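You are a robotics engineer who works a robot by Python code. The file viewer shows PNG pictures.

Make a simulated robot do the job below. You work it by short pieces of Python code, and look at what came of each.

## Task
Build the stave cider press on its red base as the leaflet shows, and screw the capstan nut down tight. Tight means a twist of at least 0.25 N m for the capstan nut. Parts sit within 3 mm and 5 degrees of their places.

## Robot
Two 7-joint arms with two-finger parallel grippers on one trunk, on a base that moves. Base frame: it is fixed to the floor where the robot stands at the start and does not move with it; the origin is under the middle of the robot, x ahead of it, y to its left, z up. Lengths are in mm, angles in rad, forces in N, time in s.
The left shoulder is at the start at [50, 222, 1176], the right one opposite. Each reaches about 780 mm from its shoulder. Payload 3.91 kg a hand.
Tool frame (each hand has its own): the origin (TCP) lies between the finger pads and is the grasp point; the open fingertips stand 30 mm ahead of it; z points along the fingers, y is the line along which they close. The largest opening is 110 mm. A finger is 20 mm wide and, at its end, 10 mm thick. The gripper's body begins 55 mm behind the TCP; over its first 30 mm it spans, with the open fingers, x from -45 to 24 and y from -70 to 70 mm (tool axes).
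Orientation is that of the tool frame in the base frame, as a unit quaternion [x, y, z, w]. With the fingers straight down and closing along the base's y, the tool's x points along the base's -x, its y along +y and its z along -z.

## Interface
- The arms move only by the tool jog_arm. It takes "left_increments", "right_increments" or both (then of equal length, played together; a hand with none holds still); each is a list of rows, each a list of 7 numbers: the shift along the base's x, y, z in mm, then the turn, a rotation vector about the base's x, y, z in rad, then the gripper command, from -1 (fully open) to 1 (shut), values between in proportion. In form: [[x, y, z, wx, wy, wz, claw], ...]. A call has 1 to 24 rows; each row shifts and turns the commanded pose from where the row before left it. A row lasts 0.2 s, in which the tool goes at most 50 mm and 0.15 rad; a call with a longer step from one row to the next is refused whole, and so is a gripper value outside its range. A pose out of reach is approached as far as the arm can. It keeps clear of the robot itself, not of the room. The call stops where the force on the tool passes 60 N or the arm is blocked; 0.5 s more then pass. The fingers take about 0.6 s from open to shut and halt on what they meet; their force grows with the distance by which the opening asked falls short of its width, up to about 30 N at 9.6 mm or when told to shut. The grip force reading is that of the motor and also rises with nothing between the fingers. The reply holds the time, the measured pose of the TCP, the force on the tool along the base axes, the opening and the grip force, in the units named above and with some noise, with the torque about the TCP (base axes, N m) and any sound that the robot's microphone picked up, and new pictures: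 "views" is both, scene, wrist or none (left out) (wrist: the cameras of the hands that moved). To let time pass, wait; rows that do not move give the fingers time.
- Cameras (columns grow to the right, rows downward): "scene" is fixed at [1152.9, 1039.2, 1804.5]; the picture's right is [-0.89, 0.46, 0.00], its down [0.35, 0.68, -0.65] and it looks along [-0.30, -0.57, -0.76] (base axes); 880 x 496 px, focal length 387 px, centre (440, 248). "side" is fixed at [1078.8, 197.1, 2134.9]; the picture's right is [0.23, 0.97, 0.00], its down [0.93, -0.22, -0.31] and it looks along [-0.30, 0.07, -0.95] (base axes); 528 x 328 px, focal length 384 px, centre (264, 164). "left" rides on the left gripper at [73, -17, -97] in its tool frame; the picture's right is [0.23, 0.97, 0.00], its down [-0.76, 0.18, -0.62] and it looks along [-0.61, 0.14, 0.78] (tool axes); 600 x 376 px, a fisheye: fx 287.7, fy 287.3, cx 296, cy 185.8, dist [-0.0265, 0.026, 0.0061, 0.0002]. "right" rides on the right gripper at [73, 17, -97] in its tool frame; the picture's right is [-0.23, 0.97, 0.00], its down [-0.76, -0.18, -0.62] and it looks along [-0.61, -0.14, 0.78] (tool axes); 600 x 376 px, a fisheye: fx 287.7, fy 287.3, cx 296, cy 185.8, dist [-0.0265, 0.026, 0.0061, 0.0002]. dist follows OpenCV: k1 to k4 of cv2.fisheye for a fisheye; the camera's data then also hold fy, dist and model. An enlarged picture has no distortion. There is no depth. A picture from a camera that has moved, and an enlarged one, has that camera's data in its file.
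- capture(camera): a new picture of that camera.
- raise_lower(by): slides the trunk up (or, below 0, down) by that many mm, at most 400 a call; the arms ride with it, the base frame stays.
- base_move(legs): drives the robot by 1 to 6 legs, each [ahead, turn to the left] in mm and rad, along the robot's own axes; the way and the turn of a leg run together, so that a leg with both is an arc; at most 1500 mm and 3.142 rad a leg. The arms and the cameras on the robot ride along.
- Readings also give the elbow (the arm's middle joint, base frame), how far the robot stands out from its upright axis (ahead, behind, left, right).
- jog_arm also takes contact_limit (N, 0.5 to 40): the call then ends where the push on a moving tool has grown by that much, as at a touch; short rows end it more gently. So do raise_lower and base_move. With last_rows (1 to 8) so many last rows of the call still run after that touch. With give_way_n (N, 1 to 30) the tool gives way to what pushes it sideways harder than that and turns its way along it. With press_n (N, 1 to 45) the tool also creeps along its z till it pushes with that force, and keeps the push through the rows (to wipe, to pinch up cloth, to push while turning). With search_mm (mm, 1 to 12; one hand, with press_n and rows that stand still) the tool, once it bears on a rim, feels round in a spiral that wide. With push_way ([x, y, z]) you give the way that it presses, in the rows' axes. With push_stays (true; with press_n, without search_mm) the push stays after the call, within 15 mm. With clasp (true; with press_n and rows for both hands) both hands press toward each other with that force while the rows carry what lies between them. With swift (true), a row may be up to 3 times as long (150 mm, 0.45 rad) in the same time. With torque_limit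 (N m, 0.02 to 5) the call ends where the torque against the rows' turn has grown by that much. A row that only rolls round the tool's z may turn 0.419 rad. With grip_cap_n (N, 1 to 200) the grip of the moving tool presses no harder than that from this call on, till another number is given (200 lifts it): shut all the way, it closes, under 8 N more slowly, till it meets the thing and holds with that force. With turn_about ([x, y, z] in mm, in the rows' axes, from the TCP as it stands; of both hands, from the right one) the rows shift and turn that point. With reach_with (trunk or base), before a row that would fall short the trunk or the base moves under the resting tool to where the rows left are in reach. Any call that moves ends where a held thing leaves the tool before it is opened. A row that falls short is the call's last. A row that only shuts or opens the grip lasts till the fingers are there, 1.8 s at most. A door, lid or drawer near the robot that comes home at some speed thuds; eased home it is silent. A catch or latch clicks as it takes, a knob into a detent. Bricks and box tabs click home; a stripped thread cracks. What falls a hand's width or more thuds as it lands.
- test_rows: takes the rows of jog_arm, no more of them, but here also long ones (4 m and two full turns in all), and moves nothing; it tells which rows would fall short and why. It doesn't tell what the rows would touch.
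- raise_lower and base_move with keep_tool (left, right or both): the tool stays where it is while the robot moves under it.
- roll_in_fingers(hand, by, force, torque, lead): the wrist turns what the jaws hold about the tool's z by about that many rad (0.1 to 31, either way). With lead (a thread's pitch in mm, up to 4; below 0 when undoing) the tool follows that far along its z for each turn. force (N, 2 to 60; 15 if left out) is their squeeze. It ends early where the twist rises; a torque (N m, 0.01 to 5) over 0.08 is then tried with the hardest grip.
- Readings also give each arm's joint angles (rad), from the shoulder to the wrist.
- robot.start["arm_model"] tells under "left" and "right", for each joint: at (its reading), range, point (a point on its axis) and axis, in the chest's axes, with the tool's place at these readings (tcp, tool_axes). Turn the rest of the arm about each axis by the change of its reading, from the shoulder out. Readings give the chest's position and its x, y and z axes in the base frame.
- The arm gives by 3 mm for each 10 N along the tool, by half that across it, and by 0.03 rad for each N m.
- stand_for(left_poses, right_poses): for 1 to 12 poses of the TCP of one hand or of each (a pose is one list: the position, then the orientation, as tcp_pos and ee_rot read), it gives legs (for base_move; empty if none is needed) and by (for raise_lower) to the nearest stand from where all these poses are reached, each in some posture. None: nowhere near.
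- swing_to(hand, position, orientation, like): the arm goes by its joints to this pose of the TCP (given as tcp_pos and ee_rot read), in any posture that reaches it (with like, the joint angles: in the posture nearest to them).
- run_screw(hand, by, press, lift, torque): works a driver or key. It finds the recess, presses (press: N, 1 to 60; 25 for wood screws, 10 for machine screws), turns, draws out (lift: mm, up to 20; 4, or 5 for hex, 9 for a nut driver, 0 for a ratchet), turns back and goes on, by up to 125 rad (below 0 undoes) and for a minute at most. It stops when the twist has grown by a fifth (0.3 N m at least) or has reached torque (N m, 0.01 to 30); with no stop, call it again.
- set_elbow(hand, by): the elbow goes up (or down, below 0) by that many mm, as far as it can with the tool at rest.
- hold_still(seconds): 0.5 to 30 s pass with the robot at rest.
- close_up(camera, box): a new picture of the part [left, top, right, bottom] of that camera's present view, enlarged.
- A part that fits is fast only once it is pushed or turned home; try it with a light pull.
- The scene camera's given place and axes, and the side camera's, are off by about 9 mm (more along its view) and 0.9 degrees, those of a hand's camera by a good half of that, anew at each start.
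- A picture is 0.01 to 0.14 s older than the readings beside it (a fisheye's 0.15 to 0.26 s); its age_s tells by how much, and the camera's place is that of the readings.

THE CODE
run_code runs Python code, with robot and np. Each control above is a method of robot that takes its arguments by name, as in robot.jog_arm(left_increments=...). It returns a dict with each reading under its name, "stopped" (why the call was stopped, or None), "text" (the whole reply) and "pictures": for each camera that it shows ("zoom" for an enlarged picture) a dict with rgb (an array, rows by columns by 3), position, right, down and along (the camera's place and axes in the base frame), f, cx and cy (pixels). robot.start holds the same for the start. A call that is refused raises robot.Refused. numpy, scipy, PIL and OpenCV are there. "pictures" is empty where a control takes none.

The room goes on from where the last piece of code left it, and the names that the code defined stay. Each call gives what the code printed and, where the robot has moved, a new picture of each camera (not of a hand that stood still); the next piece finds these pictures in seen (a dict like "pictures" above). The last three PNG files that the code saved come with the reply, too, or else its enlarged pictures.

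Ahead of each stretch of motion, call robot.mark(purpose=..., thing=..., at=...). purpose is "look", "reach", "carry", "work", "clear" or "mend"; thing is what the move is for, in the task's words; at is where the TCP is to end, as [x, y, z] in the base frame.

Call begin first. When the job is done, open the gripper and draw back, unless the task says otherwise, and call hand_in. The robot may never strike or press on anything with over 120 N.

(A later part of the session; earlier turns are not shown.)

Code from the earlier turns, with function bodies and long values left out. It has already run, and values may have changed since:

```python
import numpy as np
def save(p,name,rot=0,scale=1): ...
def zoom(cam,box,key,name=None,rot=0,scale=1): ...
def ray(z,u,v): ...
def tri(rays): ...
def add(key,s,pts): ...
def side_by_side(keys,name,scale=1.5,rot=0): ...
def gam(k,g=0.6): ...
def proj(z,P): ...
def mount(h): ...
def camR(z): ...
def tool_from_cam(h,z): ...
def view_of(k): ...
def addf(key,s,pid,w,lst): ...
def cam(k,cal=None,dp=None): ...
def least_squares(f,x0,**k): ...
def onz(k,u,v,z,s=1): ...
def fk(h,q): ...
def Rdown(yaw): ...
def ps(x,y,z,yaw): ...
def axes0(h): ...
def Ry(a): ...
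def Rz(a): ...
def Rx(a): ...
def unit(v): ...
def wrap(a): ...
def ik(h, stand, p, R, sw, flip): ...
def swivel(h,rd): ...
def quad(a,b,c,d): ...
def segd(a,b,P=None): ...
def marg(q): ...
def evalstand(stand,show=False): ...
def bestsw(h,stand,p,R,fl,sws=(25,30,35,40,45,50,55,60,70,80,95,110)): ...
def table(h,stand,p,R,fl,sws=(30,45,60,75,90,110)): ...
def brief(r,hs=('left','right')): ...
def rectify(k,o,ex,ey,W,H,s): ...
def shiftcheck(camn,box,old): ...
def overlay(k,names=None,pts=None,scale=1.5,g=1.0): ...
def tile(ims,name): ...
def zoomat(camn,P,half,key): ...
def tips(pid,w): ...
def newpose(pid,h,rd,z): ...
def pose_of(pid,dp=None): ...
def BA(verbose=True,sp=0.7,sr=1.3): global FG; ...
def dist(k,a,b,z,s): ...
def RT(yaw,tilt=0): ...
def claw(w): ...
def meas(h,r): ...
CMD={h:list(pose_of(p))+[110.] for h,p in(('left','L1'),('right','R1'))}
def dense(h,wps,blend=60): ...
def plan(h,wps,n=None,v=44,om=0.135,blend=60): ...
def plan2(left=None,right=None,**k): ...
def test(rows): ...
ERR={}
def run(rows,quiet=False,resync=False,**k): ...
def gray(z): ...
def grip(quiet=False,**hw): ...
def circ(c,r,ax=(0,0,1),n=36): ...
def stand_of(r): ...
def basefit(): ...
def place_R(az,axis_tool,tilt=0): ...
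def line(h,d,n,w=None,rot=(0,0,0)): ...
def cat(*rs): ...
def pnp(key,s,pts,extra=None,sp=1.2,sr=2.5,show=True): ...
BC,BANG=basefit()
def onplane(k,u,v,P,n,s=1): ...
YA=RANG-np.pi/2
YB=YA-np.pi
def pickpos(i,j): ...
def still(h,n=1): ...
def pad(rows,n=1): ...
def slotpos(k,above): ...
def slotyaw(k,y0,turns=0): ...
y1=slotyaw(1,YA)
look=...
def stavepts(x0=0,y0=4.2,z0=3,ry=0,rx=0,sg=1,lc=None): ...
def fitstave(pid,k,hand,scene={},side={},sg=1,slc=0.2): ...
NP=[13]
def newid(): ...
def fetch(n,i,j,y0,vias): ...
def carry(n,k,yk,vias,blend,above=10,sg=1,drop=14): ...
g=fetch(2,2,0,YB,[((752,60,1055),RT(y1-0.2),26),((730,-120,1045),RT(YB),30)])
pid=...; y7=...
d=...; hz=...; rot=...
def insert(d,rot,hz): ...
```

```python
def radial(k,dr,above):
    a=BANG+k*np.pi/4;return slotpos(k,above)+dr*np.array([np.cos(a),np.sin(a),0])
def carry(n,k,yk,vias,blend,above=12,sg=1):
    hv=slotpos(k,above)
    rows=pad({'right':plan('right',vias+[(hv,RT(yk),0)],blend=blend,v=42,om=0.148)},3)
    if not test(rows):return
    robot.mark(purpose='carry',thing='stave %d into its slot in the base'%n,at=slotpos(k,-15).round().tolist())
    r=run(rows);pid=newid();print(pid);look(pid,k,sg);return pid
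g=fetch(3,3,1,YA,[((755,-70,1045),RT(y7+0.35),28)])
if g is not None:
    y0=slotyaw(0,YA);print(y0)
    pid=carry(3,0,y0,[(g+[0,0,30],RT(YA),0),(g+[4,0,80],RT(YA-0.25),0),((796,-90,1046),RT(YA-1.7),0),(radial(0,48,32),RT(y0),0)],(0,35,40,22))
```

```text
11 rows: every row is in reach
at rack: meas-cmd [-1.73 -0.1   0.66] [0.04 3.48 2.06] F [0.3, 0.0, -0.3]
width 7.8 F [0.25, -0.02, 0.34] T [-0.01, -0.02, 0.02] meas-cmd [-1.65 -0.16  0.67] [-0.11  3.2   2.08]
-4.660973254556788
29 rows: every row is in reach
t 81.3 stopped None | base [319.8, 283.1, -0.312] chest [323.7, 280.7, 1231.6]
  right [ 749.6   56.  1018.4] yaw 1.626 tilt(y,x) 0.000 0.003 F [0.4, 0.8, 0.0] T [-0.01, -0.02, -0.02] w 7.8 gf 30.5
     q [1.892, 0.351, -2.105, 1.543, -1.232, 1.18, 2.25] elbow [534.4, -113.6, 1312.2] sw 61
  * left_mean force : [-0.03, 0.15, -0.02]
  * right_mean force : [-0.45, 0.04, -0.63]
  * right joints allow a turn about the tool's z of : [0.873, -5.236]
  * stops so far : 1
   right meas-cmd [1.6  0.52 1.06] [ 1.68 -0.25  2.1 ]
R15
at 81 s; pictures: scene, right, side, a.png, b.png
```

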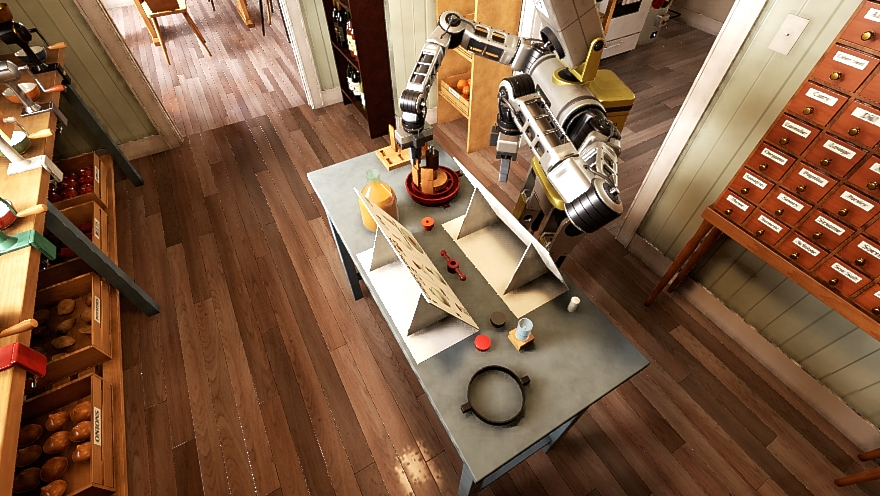

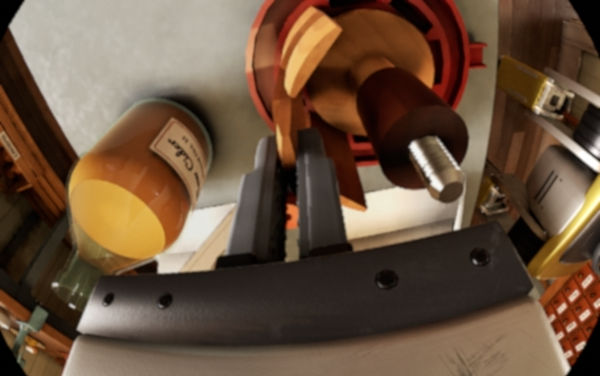

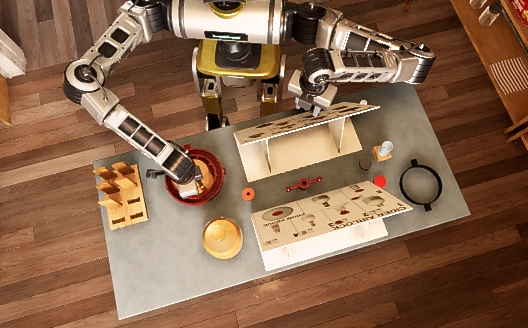

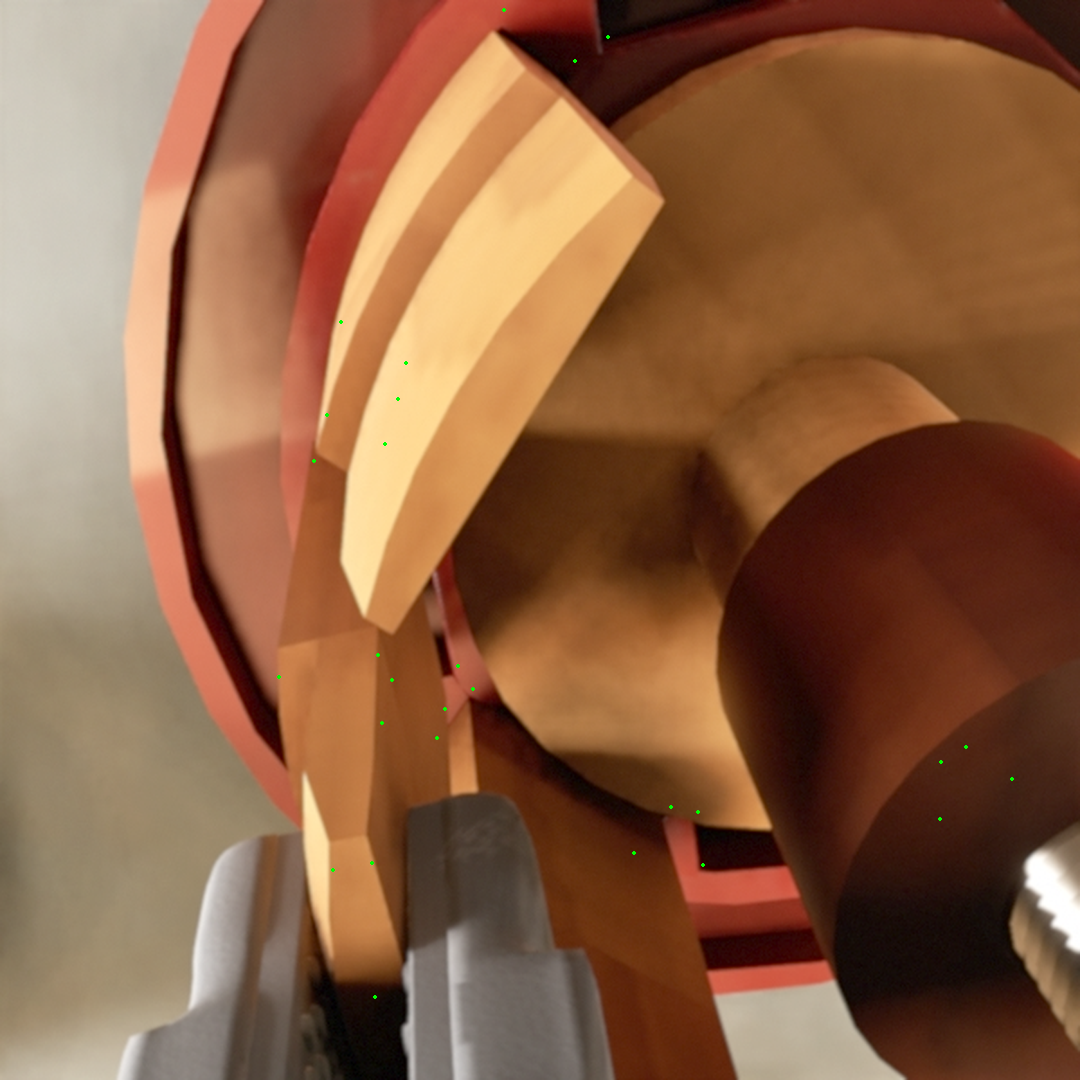

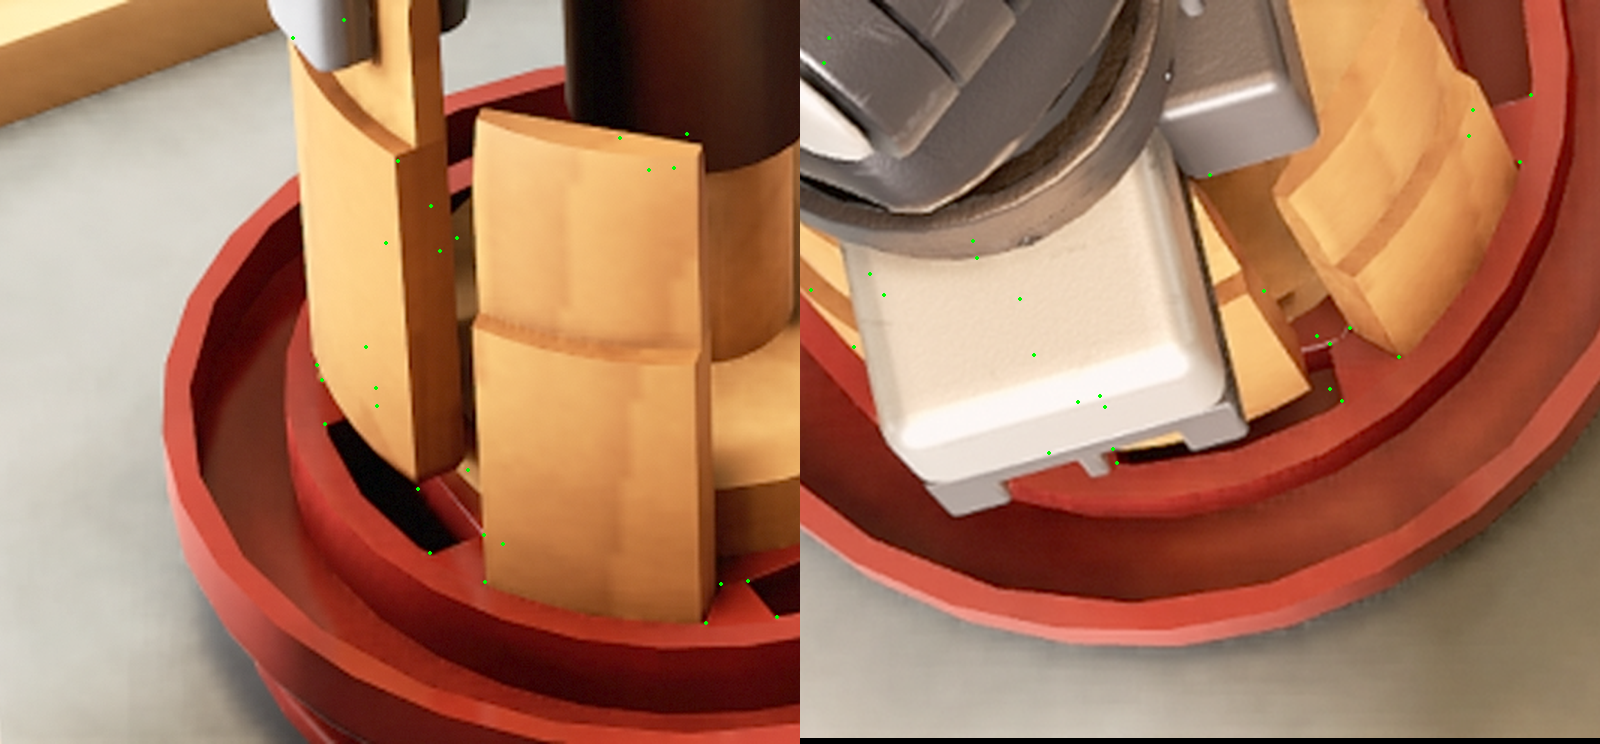

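```python
d,rot,hz=fitstave(pid,0,dict(s6ib=(600,54),s0ib=(453,675),s1ia=(468,698),s2oa=(698,871),son=(278,648),sin=(376,627),tin=(366,835),ton=(329,840)),
 dict(bof=(416,478),bif=(463,460),sof=(397,156),bon=(314,372)),dict(bof=(1311,388),sof=(1248,291)))
if np.linalg.norm(d)<4.5: ok=insert(d,rot,hz)
if ok:
    g=fetch(4,1,0,YB,[((735,-40,1048),RT(YB),28)])
    if g is not None:
        y6=slotyaw(6,YB);print(y6)
        pid=carry(4,6,y6,[(g+[0,0,30],RT(YB),0),(g+[0,0,80],RT(YB),0),(g+[4,50,82],RT(YB+0.35),0),(radial(6,48,32),RT(y6),0)],(0,25,25,22),sg=-1)
```

```text
x [ -1.06  -1.84  -0.17   4.41   0.05   1.4    1.88   4.27   4.61   2.86  -0.05 113.23] rms 2.19 max 8.4
foot off (rad,tan,z) [ 0.66 -2.83 14.04] lean mrad [ -0.46  -3.22 999.99] yaw mrad 3.5
corr [-0.76  3.17  0.  ] [-3.23  0.29 -3.5 ]
t 84.0 stopped stopped in row 10 (right hand): the force on the tool changed by as much as was asked; the commanded pose now lies on the row's line, as far along as the tool got | base [319.8, 283.1, -0.312] chest [323.6, 280.7, 1231.6]
  right [747.9  57.1 988.8] yaw 1.616 tilt(y,x) -0.001 0.001 F [0.0, 0.0, 1.6] T [0.01, -0.08, 0.01] w 7.8 gf 30.0
     q [1.84, 0.335, -2.129, 1.541, -1.274, 1.126, 2.279] elbow [541.3, -110.2, 1296.4] sw 60
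  * right joints allow a turn about the tool's z of : [0.873, -5.236]
  * stops so far : 1
  * stopped in row 10 (right hand) : the force on the tool changed by as much as was asked; the commanded pose now lies on the row's line, as far along as the tool got
went 29.20132043969852 expected 27.342545515293683
10 rows: every row is in reach
at rack: meas-cmd [-0.46 -0.62 -1.57] [-6.77 -3.68  2.45] F [0.1, 0.3, 0.7]
width 7.6 F [-0.06, 0.18, -0.2] T [0.0, -0.03, -0.03] meas-cmd [ 0.25 -0.42 -0.87] [-6.61 -3.19  1.57]
-3.0901769277618927
19 rows: every row is in reach
t 91.3 stopped None | base [319.8, 283.1, -0.312] chest [323.6, 280.0, 1230.7]
  right [ 691.6   -8.6 1017.8] yaw -3.092 tilt(y,x) -0.002 0.000 F [0.3, -0.1, -0.2] T [0.0, 0.0, 0.01] w 7.6 gf 30.0
     q [1.824, 0.688, -1.974, 1.808, -1.433, 1.293, 0.702] elbow [474.0, -183.9, 1284.6] sw 73
  * left_mean force : [0.11, -0.48, 0.2]
  * right_mean force : [0.16, 0.1, -0.25]
  * right joints allow a turn about the tool's z of : [2.269, -3.665]
  * stops so far : 1
   right meas-cmd [0.55 0.13 0.91] [ 0.14 -2.78 -2.41]
R16
at 91 s; pictures: scene, right, side, a.png, b.png
```

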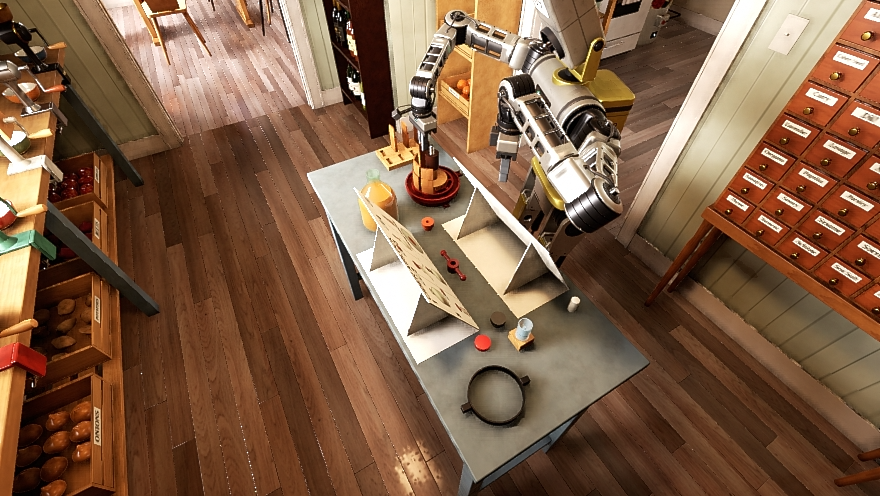

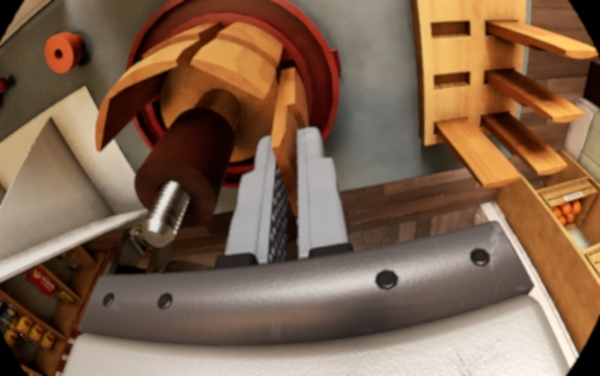

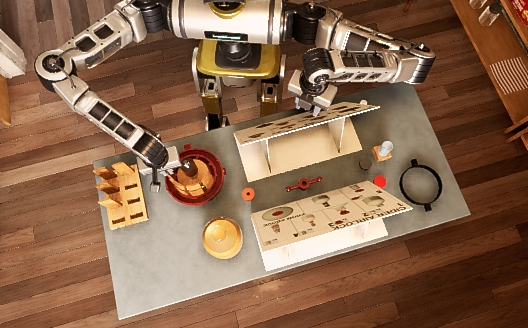

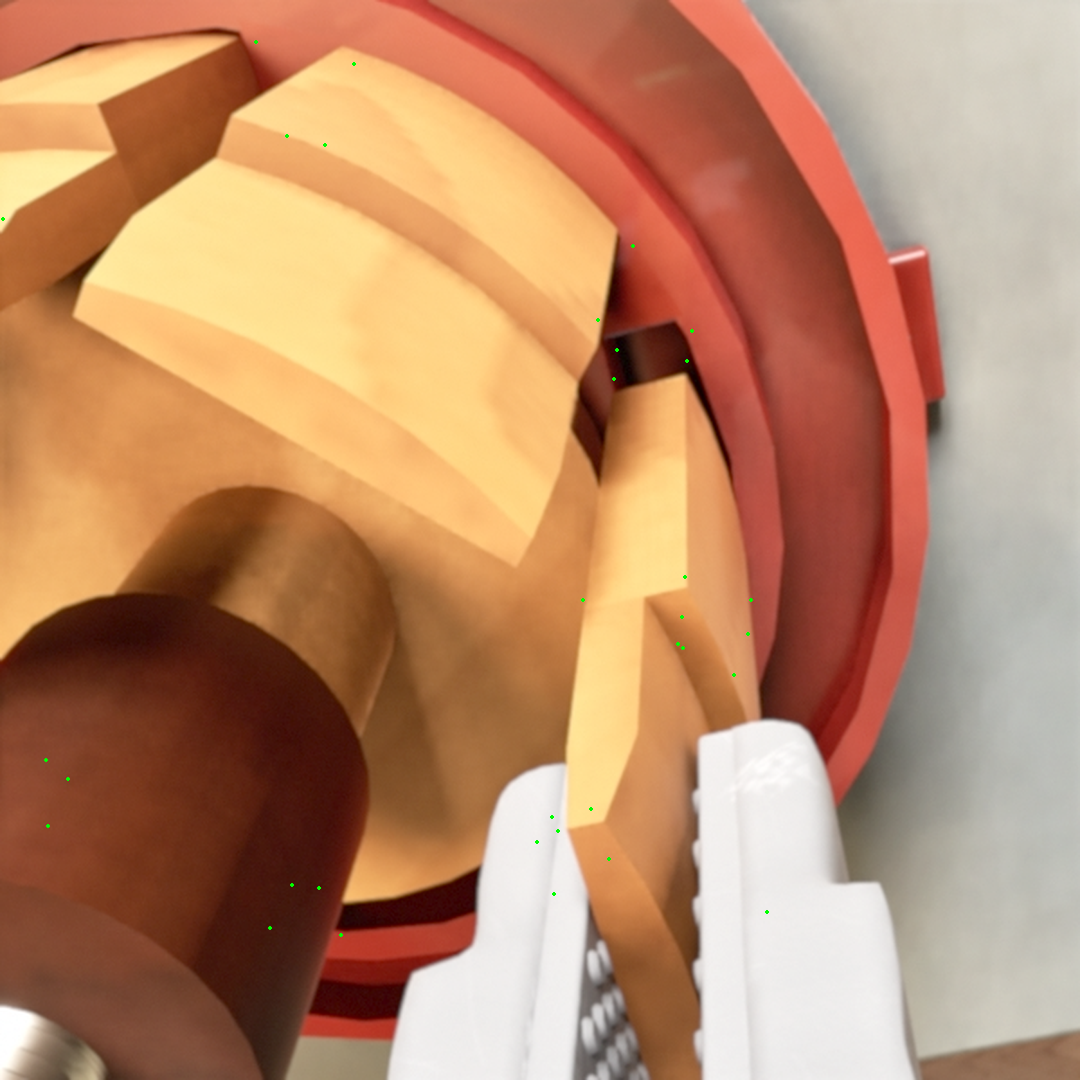

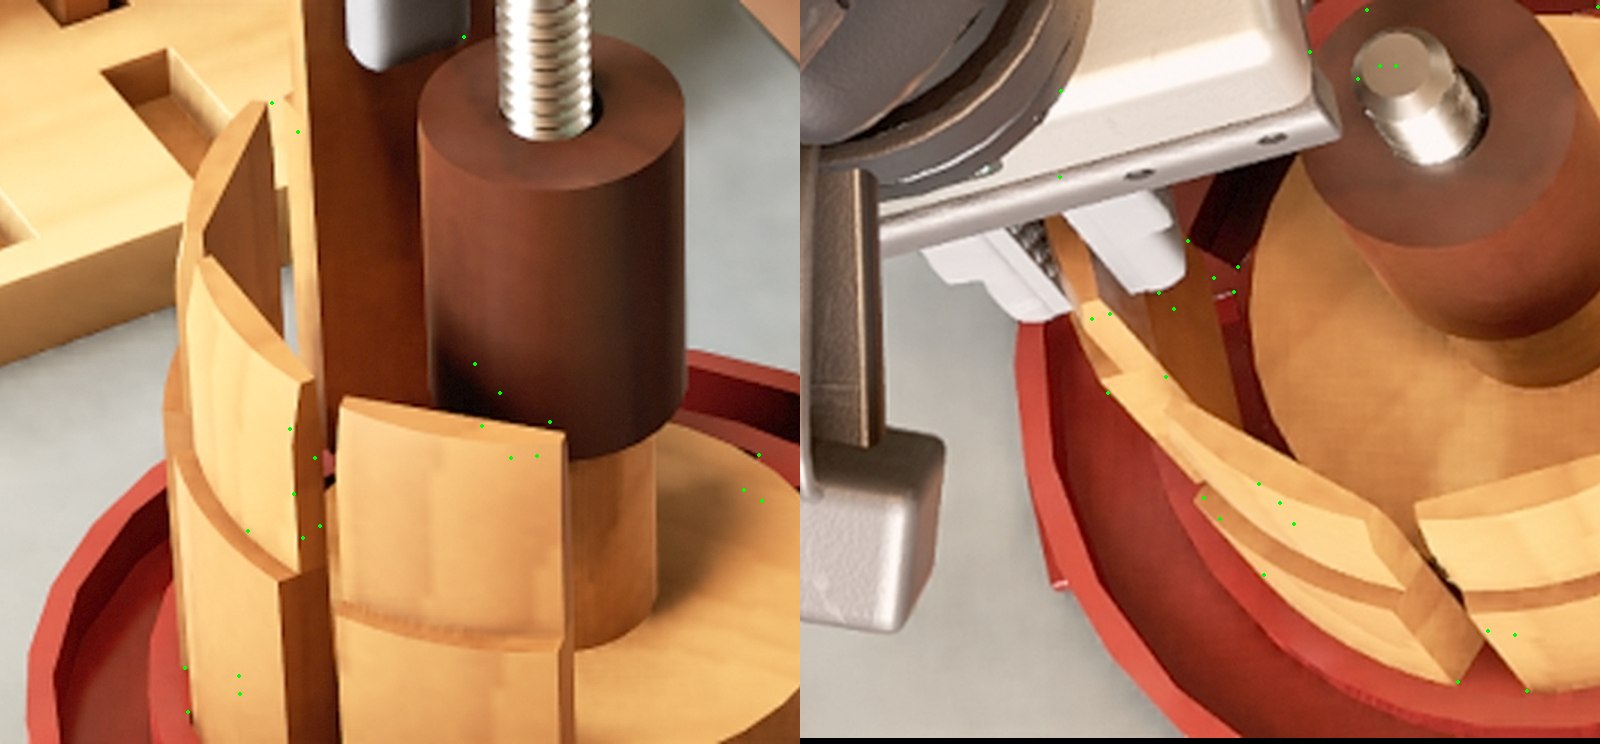

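```python
d,rot,hz=fitstave(pid,6,dict(s0oa=(238,31),s6ib=(602,339),s6ob=(677,320),s7oa=(620,235),bin=(612,391),bon=(686,373),son=(687,586),sin=(585,609),tin=(568,829),ton=(604,822)),{},dict(son=(1104,379)),sg=-1)
ok=False
if np.linalg.norm(d)<5: ok=insert(d,rot,hz)
if ok:
    g=fetch(5,0,0,YA,[((660,-85,1045),RT(y6+0.8),28)])
    if g is not None:
        y5=slotyaw(5,YA);print(y5)
        pid=carry(5,5,y5,[(g+[0,0,30],RT(YA),0),(g+[0,0,80],RT(YA),0),(g+[-3,50,82],RT(YA+0.15),0),(radial(5,48,32),RT(y5),0)],(0,25,25,22))
```

```text
x [ -1.5   -0.58  -0.16  -7.4    2.19  -1.75  -1.53   3.77   3.77   1.68  11.04 113.12] rms 1.07 max 2.0
foot off (rad,tan,z) [ 0.64 -2.3  14.82] lean mrad [  3.74  -1.93 999.99] yaw mrad -4.1
corr [2.46 1.21 0.  ] [-3.84  1.74  4.13]
t 93.9 stopped stopped in row 10 (right hand): the force on the tool changed by as much as was asked; the commanded pose now lies on the row's line, as far along as the tool got | base [319.8, 283.1, -0.312] chest [323.5, 280.1, 1230.7]
  right [692.2  -7.8 988.9] yaw -3.084 tilt(y,x) -0.002 0.000 F [0.9, 0.9, 0.3] T [-0.01, 0.03, 0.0] w 7.6 gf 30.4
     q [1.761, 0.668, -1.995, 1.787, -1.487, 1.243, 0.705] elbow [479.3, -180.1, 1268.9] sw 72
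  * right joints allow a turn about the tool's z of : [2.269, -3.665]
  * stops so far : 1
  * stopped in row 10 (right hand) : the force on the tool changed by as much as was asked; the commanded pose now lies on the row's line, as far along as the tool got
went 28.41686983370721 expected 28.115601635974418
15 rows: every row is in reach
at rack: meas-cmd [ 0.01 -1.46 -0.6 ] [-1.62 -3.07 -0.44] F [-0.2, 0.4, 0.2]
width 8.0 F [0.48, 0.24, 0.54] T [0.0, -0.01, 0.03] meas-cmd [-0.02 -1.56 -0.51] [-1.59 -3.32 -0.49]
-0.7339824375695474
14 rows: every row is in reach
t 101.4 stopped None | base [319.8, 283.1, -0.312] chest [323.6, 280.0, 1230.6]
  right [ 648.1    7.2 1016.3] yaw -0.735 tilt(y,x) -0.007 0.006 F [0.0, 1.0, 0.1] T [-0.04, 0.03, -0.05] w 8.0 gf 29.9
     q [1.794, 0.775, -1.923, 2.014, -1.51, 1.319, -1.515] elbow [453.4, -201.0, 1274.3] sw 76
  * left_mean force : [-0.12, -0.42, 0.07]
  * right_mean force : [-0.03, 0.15, -0.26]
  * right joints allow a turn about the tool's z of : [4.538, -1.396]
  * stops so far : 1
   right meas-cmd [-0.37  0.96 -0.92] [ 7.03 -7.52 -0.97]
R17
at 101 s; pictures: scene, right, side, a.png, b.png
```

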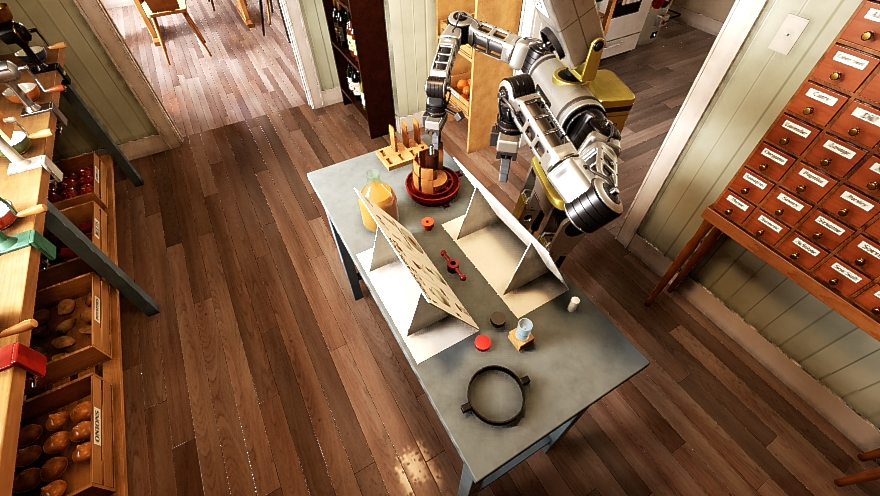

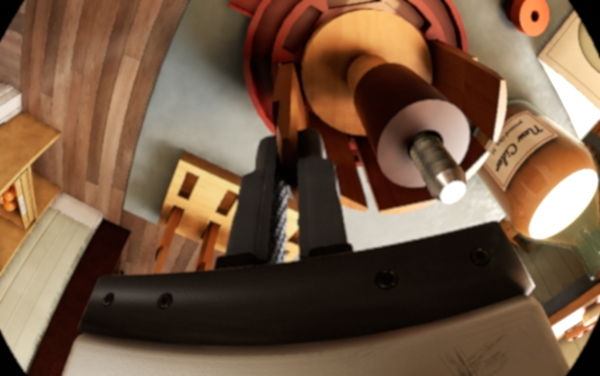

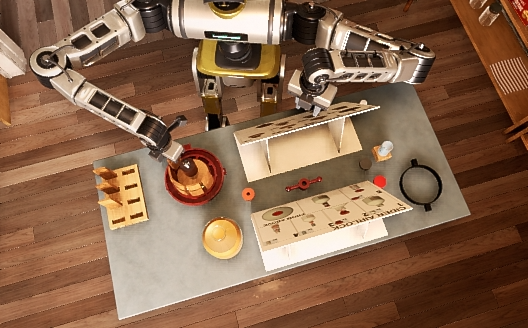

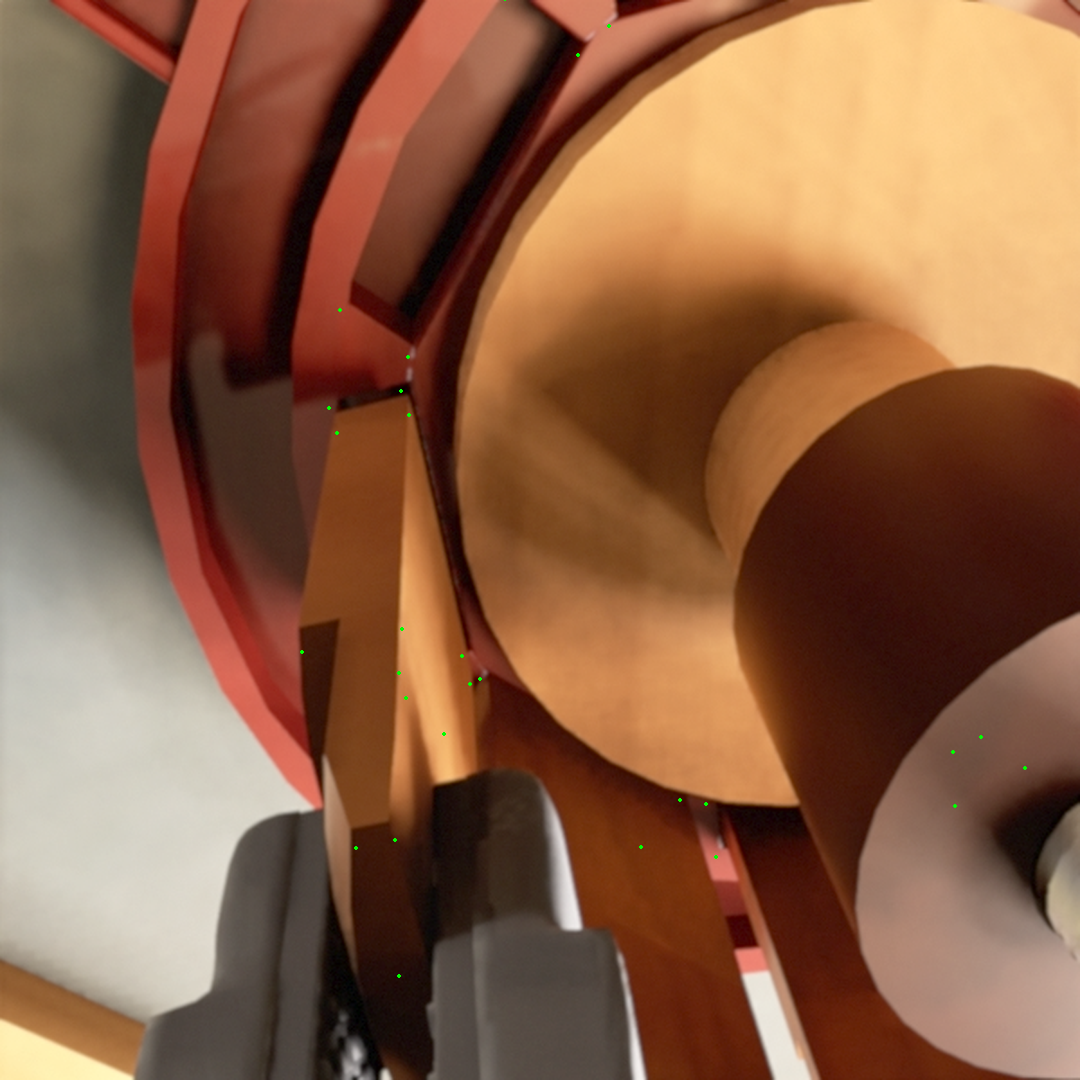

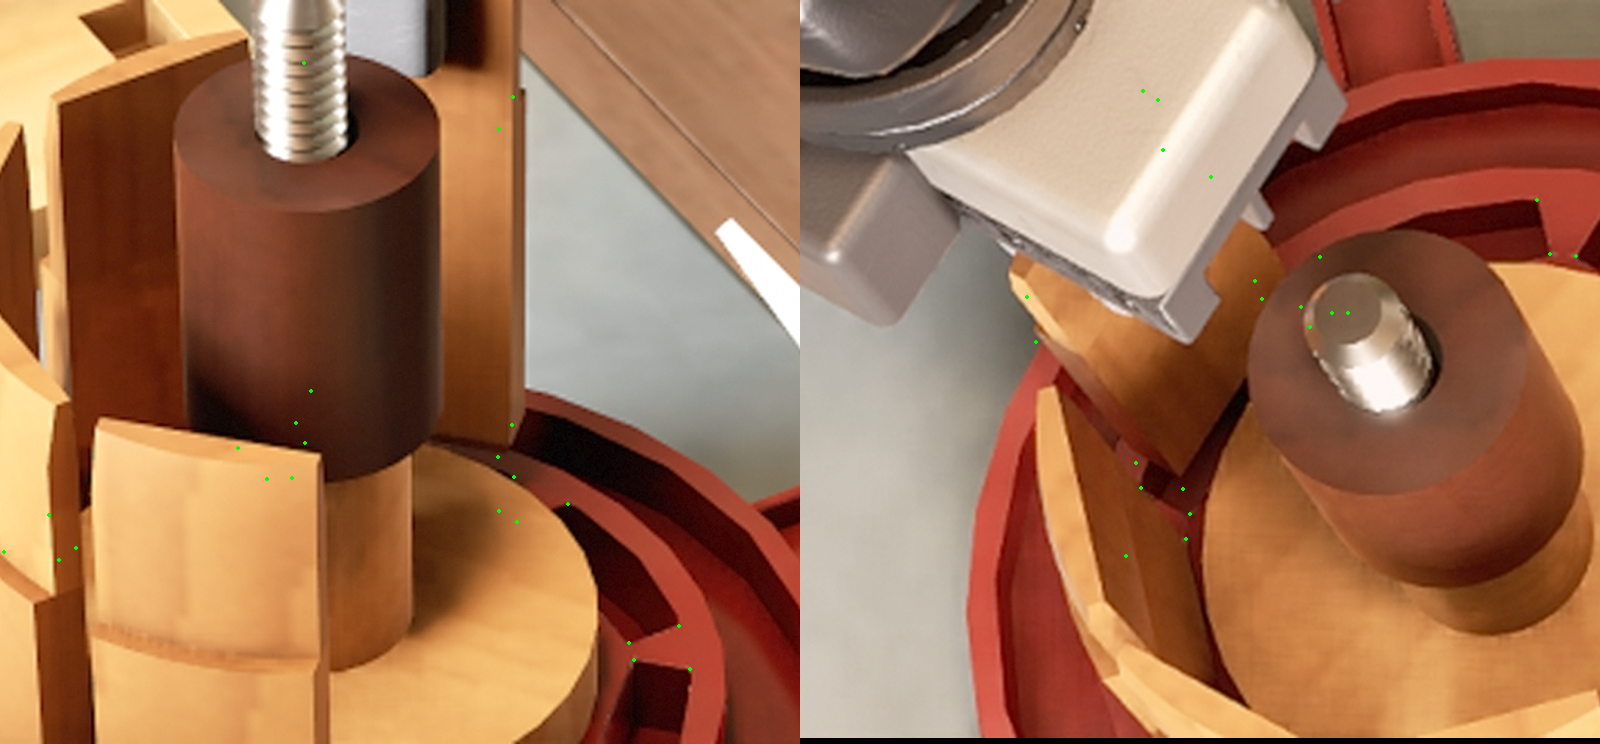

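```python
d,rot,hz=fitstave(pid,5,dict(s4ia=(586,43),s3ib=(617,17),s4ob=(349,302),s4ib=(414,346),s5ia=(410,381),s5oa=(337,399),s5ib=(470,650),bin=(409,395),bon=(336,412),son=(300,628),tin=(388,822),ton=(351,829)),dict(bin=(511,444),son=(524,88)),dict(bif=(1181,475)))
ok=False
if np.linalg.norm(d)<5: ok=insert(d,rot,hz)
if ok:
    g=fetch(6,0,1,YA,[((634,-110,1045),RT(y5-0.4),28)])
    if g is not None:
        y4=slotyaw(4,YA);print(y4)
        pid=carry(6,4,y4,[(g+[0,0,30],RT(YA),0),(g+[0,0,80],RT(YA),0),((592,-70,1046),RT(YA),0),(radial(4,40,30),RT(y4),0)],(0,25,50,20))
```

```text
x [ -0.07  -1.3    1.22  -1.     2.29  -1.15   2.22   4.33   2.19   5.82  -3.91 112.95] rms 0.92 max 2.1
foot off (rad,tan,z) [-0.74 -2.99 16.15] lean mrad [ 11.89   5.96 999.91] yaw mrad -2.1
corr [ 2.14 -1.08  0.  ] [-12.82   3.54   2.07]
t 104.0 stopped stopped in row 10 (right hand): the force on the tool changed by as much as was asked; the commanded pose now lies on the row's line, as far along as the tool got | base [319.8, 283.1, -0.312] chest [323.5, 280.1, 1230.6]
  right [648.8   5.8 987.7] yaw -0.738 tilt(y,x) 0.001 -0.008 F [-0.5, 1.0, 0.9] T [0.09, 0.04, -0.03] w 8.0 gf 30.1
     q [1.733, 0.749, -1.951, 1.979, -1.571, 1.285, -1.508] elbow [462.8, -199.1, 1263.4] sw 76
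  * right joints allow a turn about the tool's z of : [4.538, -1.396]
  * stops so far : 1
  * stopped in row 10 (right hand) : the force on the tool changed by as much as was asked; the commanded pose now lies on the row's line, as far along as the tool got
went 30.287640050901018 expected 29.445345035471792
10 rows: every row is in reach
at rack: meas-cmd [1.75 0.06 1.07] [ 0.31 -0.87  5.75] F [-1.1, 0.2, -0.3]
width 7.9 F [-0.05, 0.38, -0.07] T [0.01, 0.03, 0.04] meas-cmd [ 0.78 -0.72  0.32] [-1.13 -2.88  5.4 ]
-1.5193806009669957
15 rows: every row is in reach
t 110.4 stopped None | base [319.8, 283.1, -0.312] chest [323.6, 280.0, 1230.6]
  right [ 627.5   47.6 1018.4] yaw -1.511 tilt(y,x) 0.003 -0.003 F [-0.8, 0.0, -0.2] T [0.02, -0.02, 0.03] w 7.9 gf 29.9
     q [1.794, 0.695, -1.908, 2.101, -1.518, 1.323, -0.571] elbow [476.6, -184.0, 1279.9] sw 76
  * left_mean force : [0.16, -0.27, 0.02]
  * right_mean force : [0.06, -0.11, -0.64]
  * right joints allow a turn about the tool's z of : [3.491, -2.443]
  * stops so far : 1
   right meas-cmd [-0.43 -0.72  1.82] [-2.9   2.67  7.96]
R18
at 110 s; pictures: scene, right, side, a.png, b.png
```

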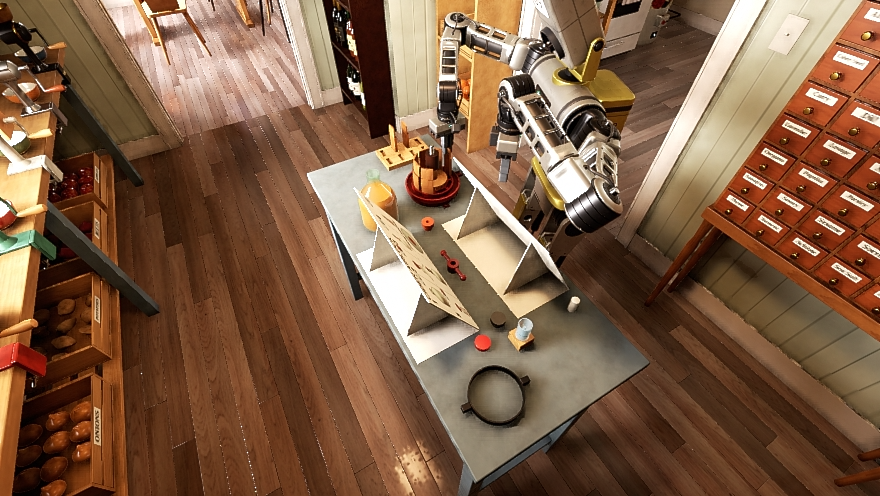

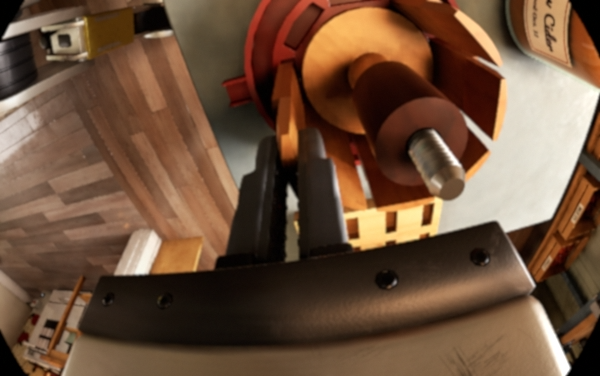

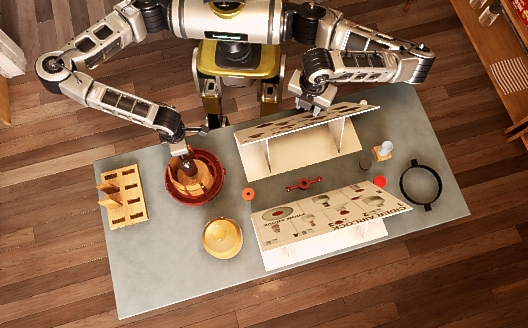

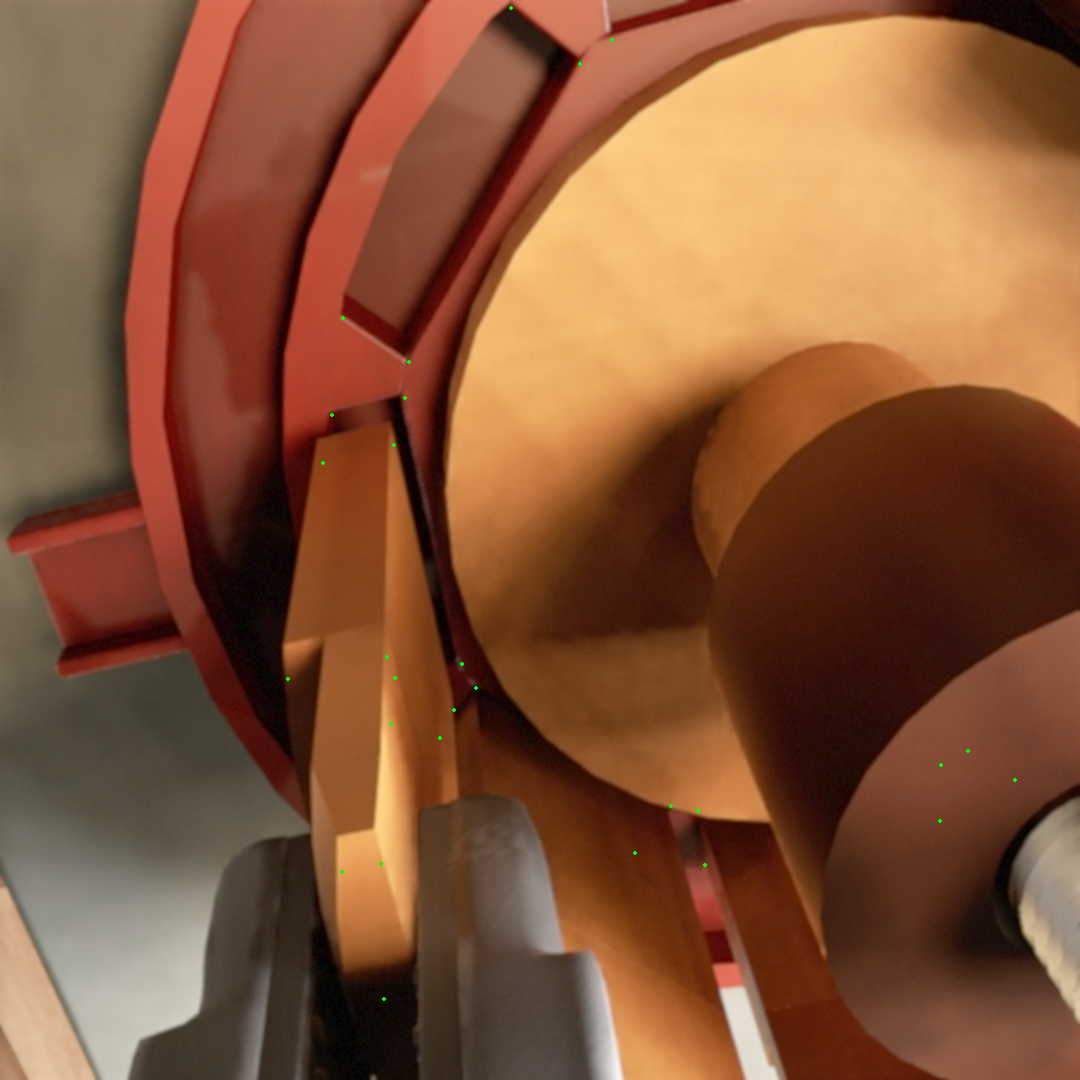

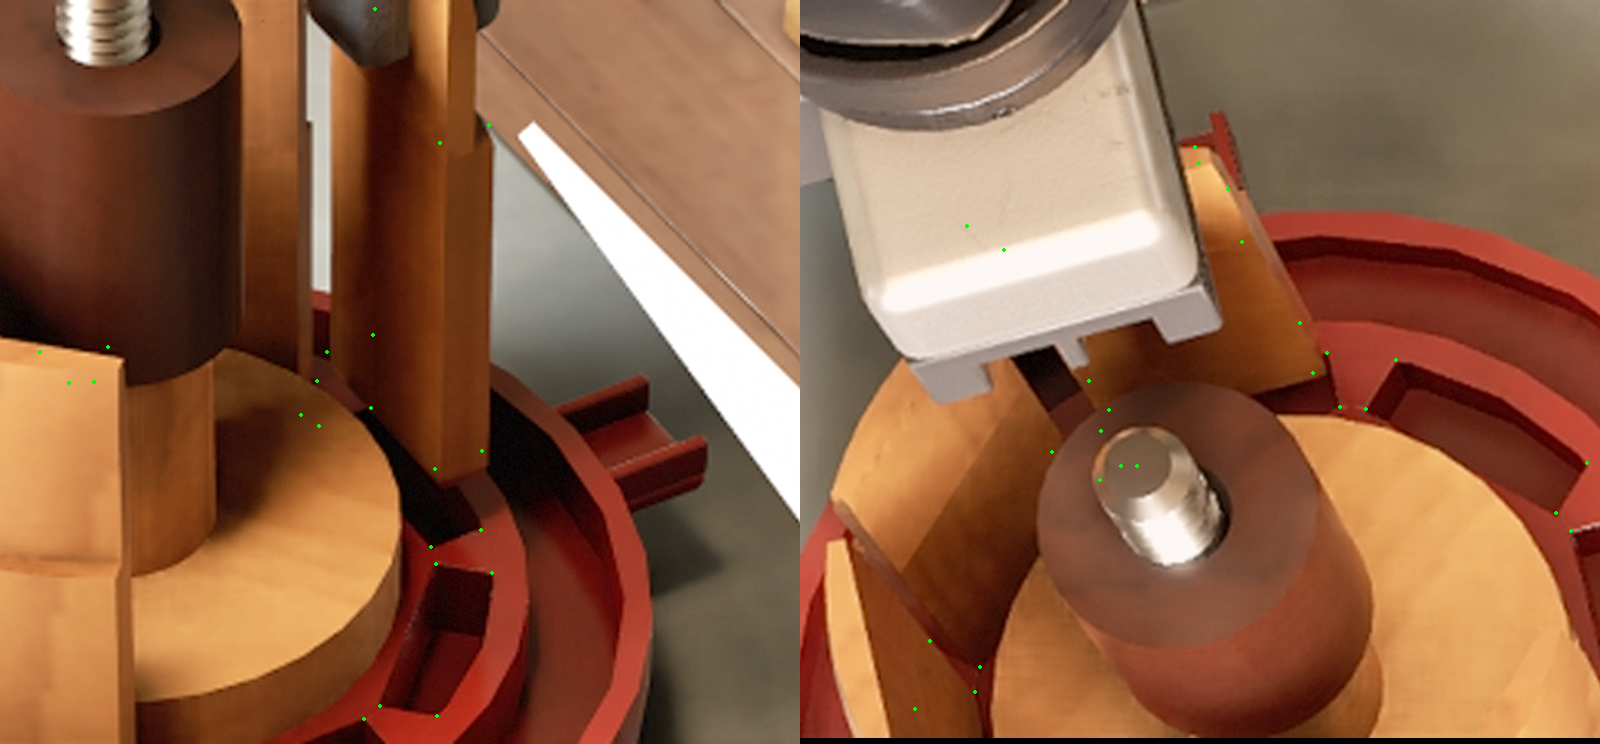

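```python
d,rot,hz=fitstave(pid,4,dict(s3oa=(510,1),s3ia=(580,58),s2ib=(610,33),s3ob=(340,317),s3ib=(406,361),s4ia=(402,394),s4oa=(328,412),bin=(390,421),bon=(318,438),son=(283,646),sin=(383,622),tin=(373,828),ton=(335,835)),dict(bin=(441,481),bon=(488,463),son=(494,138),sin=(447,155)),dict(bin=(1326,372),tin=(1213,163)))
ok=False
if np.linalg.norm(d)<5: ok=insert(d,rot,hz)
if ok:
    g=fetch(7,1,1,YA,[((636,-40,1045),RT(YA),28)])
    if g is not None:
        y3=slotyaw(3,YA);print(y3)
        pid=carry(7,3,y3,[(g+[0,0,30],RT(YA),0),(g+[0,0,80],RT(YA),0),((578,-20,1046),RT(YA),0),((582,90,1042),RT(y3+0.25),0),(radial(3,36,30),RT(y3),0)],(0,25,60,30,18))
```

```text
x [  0.06  -0.93  -0.8    1.32  -1.49   0.2    3.19   4.43   3.17   1.     0.59 113.09] rms 0.64 max 1.6
foot off (rad,tan,z) [ 0.66 -1.49 15.76] lean mrad [  -1.84   -0.53 1000.  ] yaw mrad 8.2
corr [ 0.5  -1.53  0.  ] [ 0.63 -1.81 -8.16]
t 113.0 stopped stopped in row 10 (right hand): the force on the tool changed by as much as was asked; the commanded pose now lies on the row's line, as far along as the tool got | base [319.8, 283.1, -0.312] chest [323.4, 280.1, 1230.6]
  right [628.2  45.7 989.3] yaw -1.521 tilt(y,x) 0.001 -0.004 F [0.7, -0.3, 1.1] T [0.0, -0.02, 0.01] w 7.9 gf 30.0
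     q [1.733, 0.684, -1.941, 2.082, -1.592, 1.281, -0.555] elbow [477.9, -186.6, 1259.5] sw 76
  * right joints allow a turn about the tool's z of : [3.491, -2.443]
  * stops so far : 1
  * stopped in row 10 (right hand) : the force on the tool changed by as much as was asked; the commanded pose now lies on the row's line, as far along as the tool got
went 28.798773066564195 expected 29.061646052978904
11 rows: every row is in reach
at rack: meas-cmd [-0.54  0.42 -0.42] [ 2.89 -0.73 -2.95] F [-0.1, -0.3, 0.3]
width 7.8 F [0.18, -0.33, 0.1] T [0.0, -0.03, 0.01] meas-cmd [-0.5   0.67 -0.52] [ 2.14 -1.75 -2.84]
-2.304778764364444
19 rows: every row is in reach
t 120.6 stopped None | base [319.8, 283.1, -0.312] chest [323.5, 280.0, 1230.7]
  right [ 643.5   90.6 1017.9] yaw -2.306 tilt(y,x) -0.003 -0.003 F [-0.5, 0.0, -0.5] T [0.0, 0.02, -0.02] w 7.8 gf 30.1
     q [1.794, 0.532, -1.899, 2.035, -1.494, 1.297, 0.314] elbow [512.1, -155.6, 1283.9] sw 74
  * left_mean force : [-0.02, 0.09, 0.07]
  * right_mean force : [-0.22, -0.21, -0.29]
  * right joints allow a turn about the tool's z of : [2.618, -3.316]
  * stops so far : 1
   right meas-cmd [-0.6  -0.71  0.63] [-1.89 -3.81 -1.09]
R19
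at 121 s; pictures: scene, right, side, a.png, b.png
```

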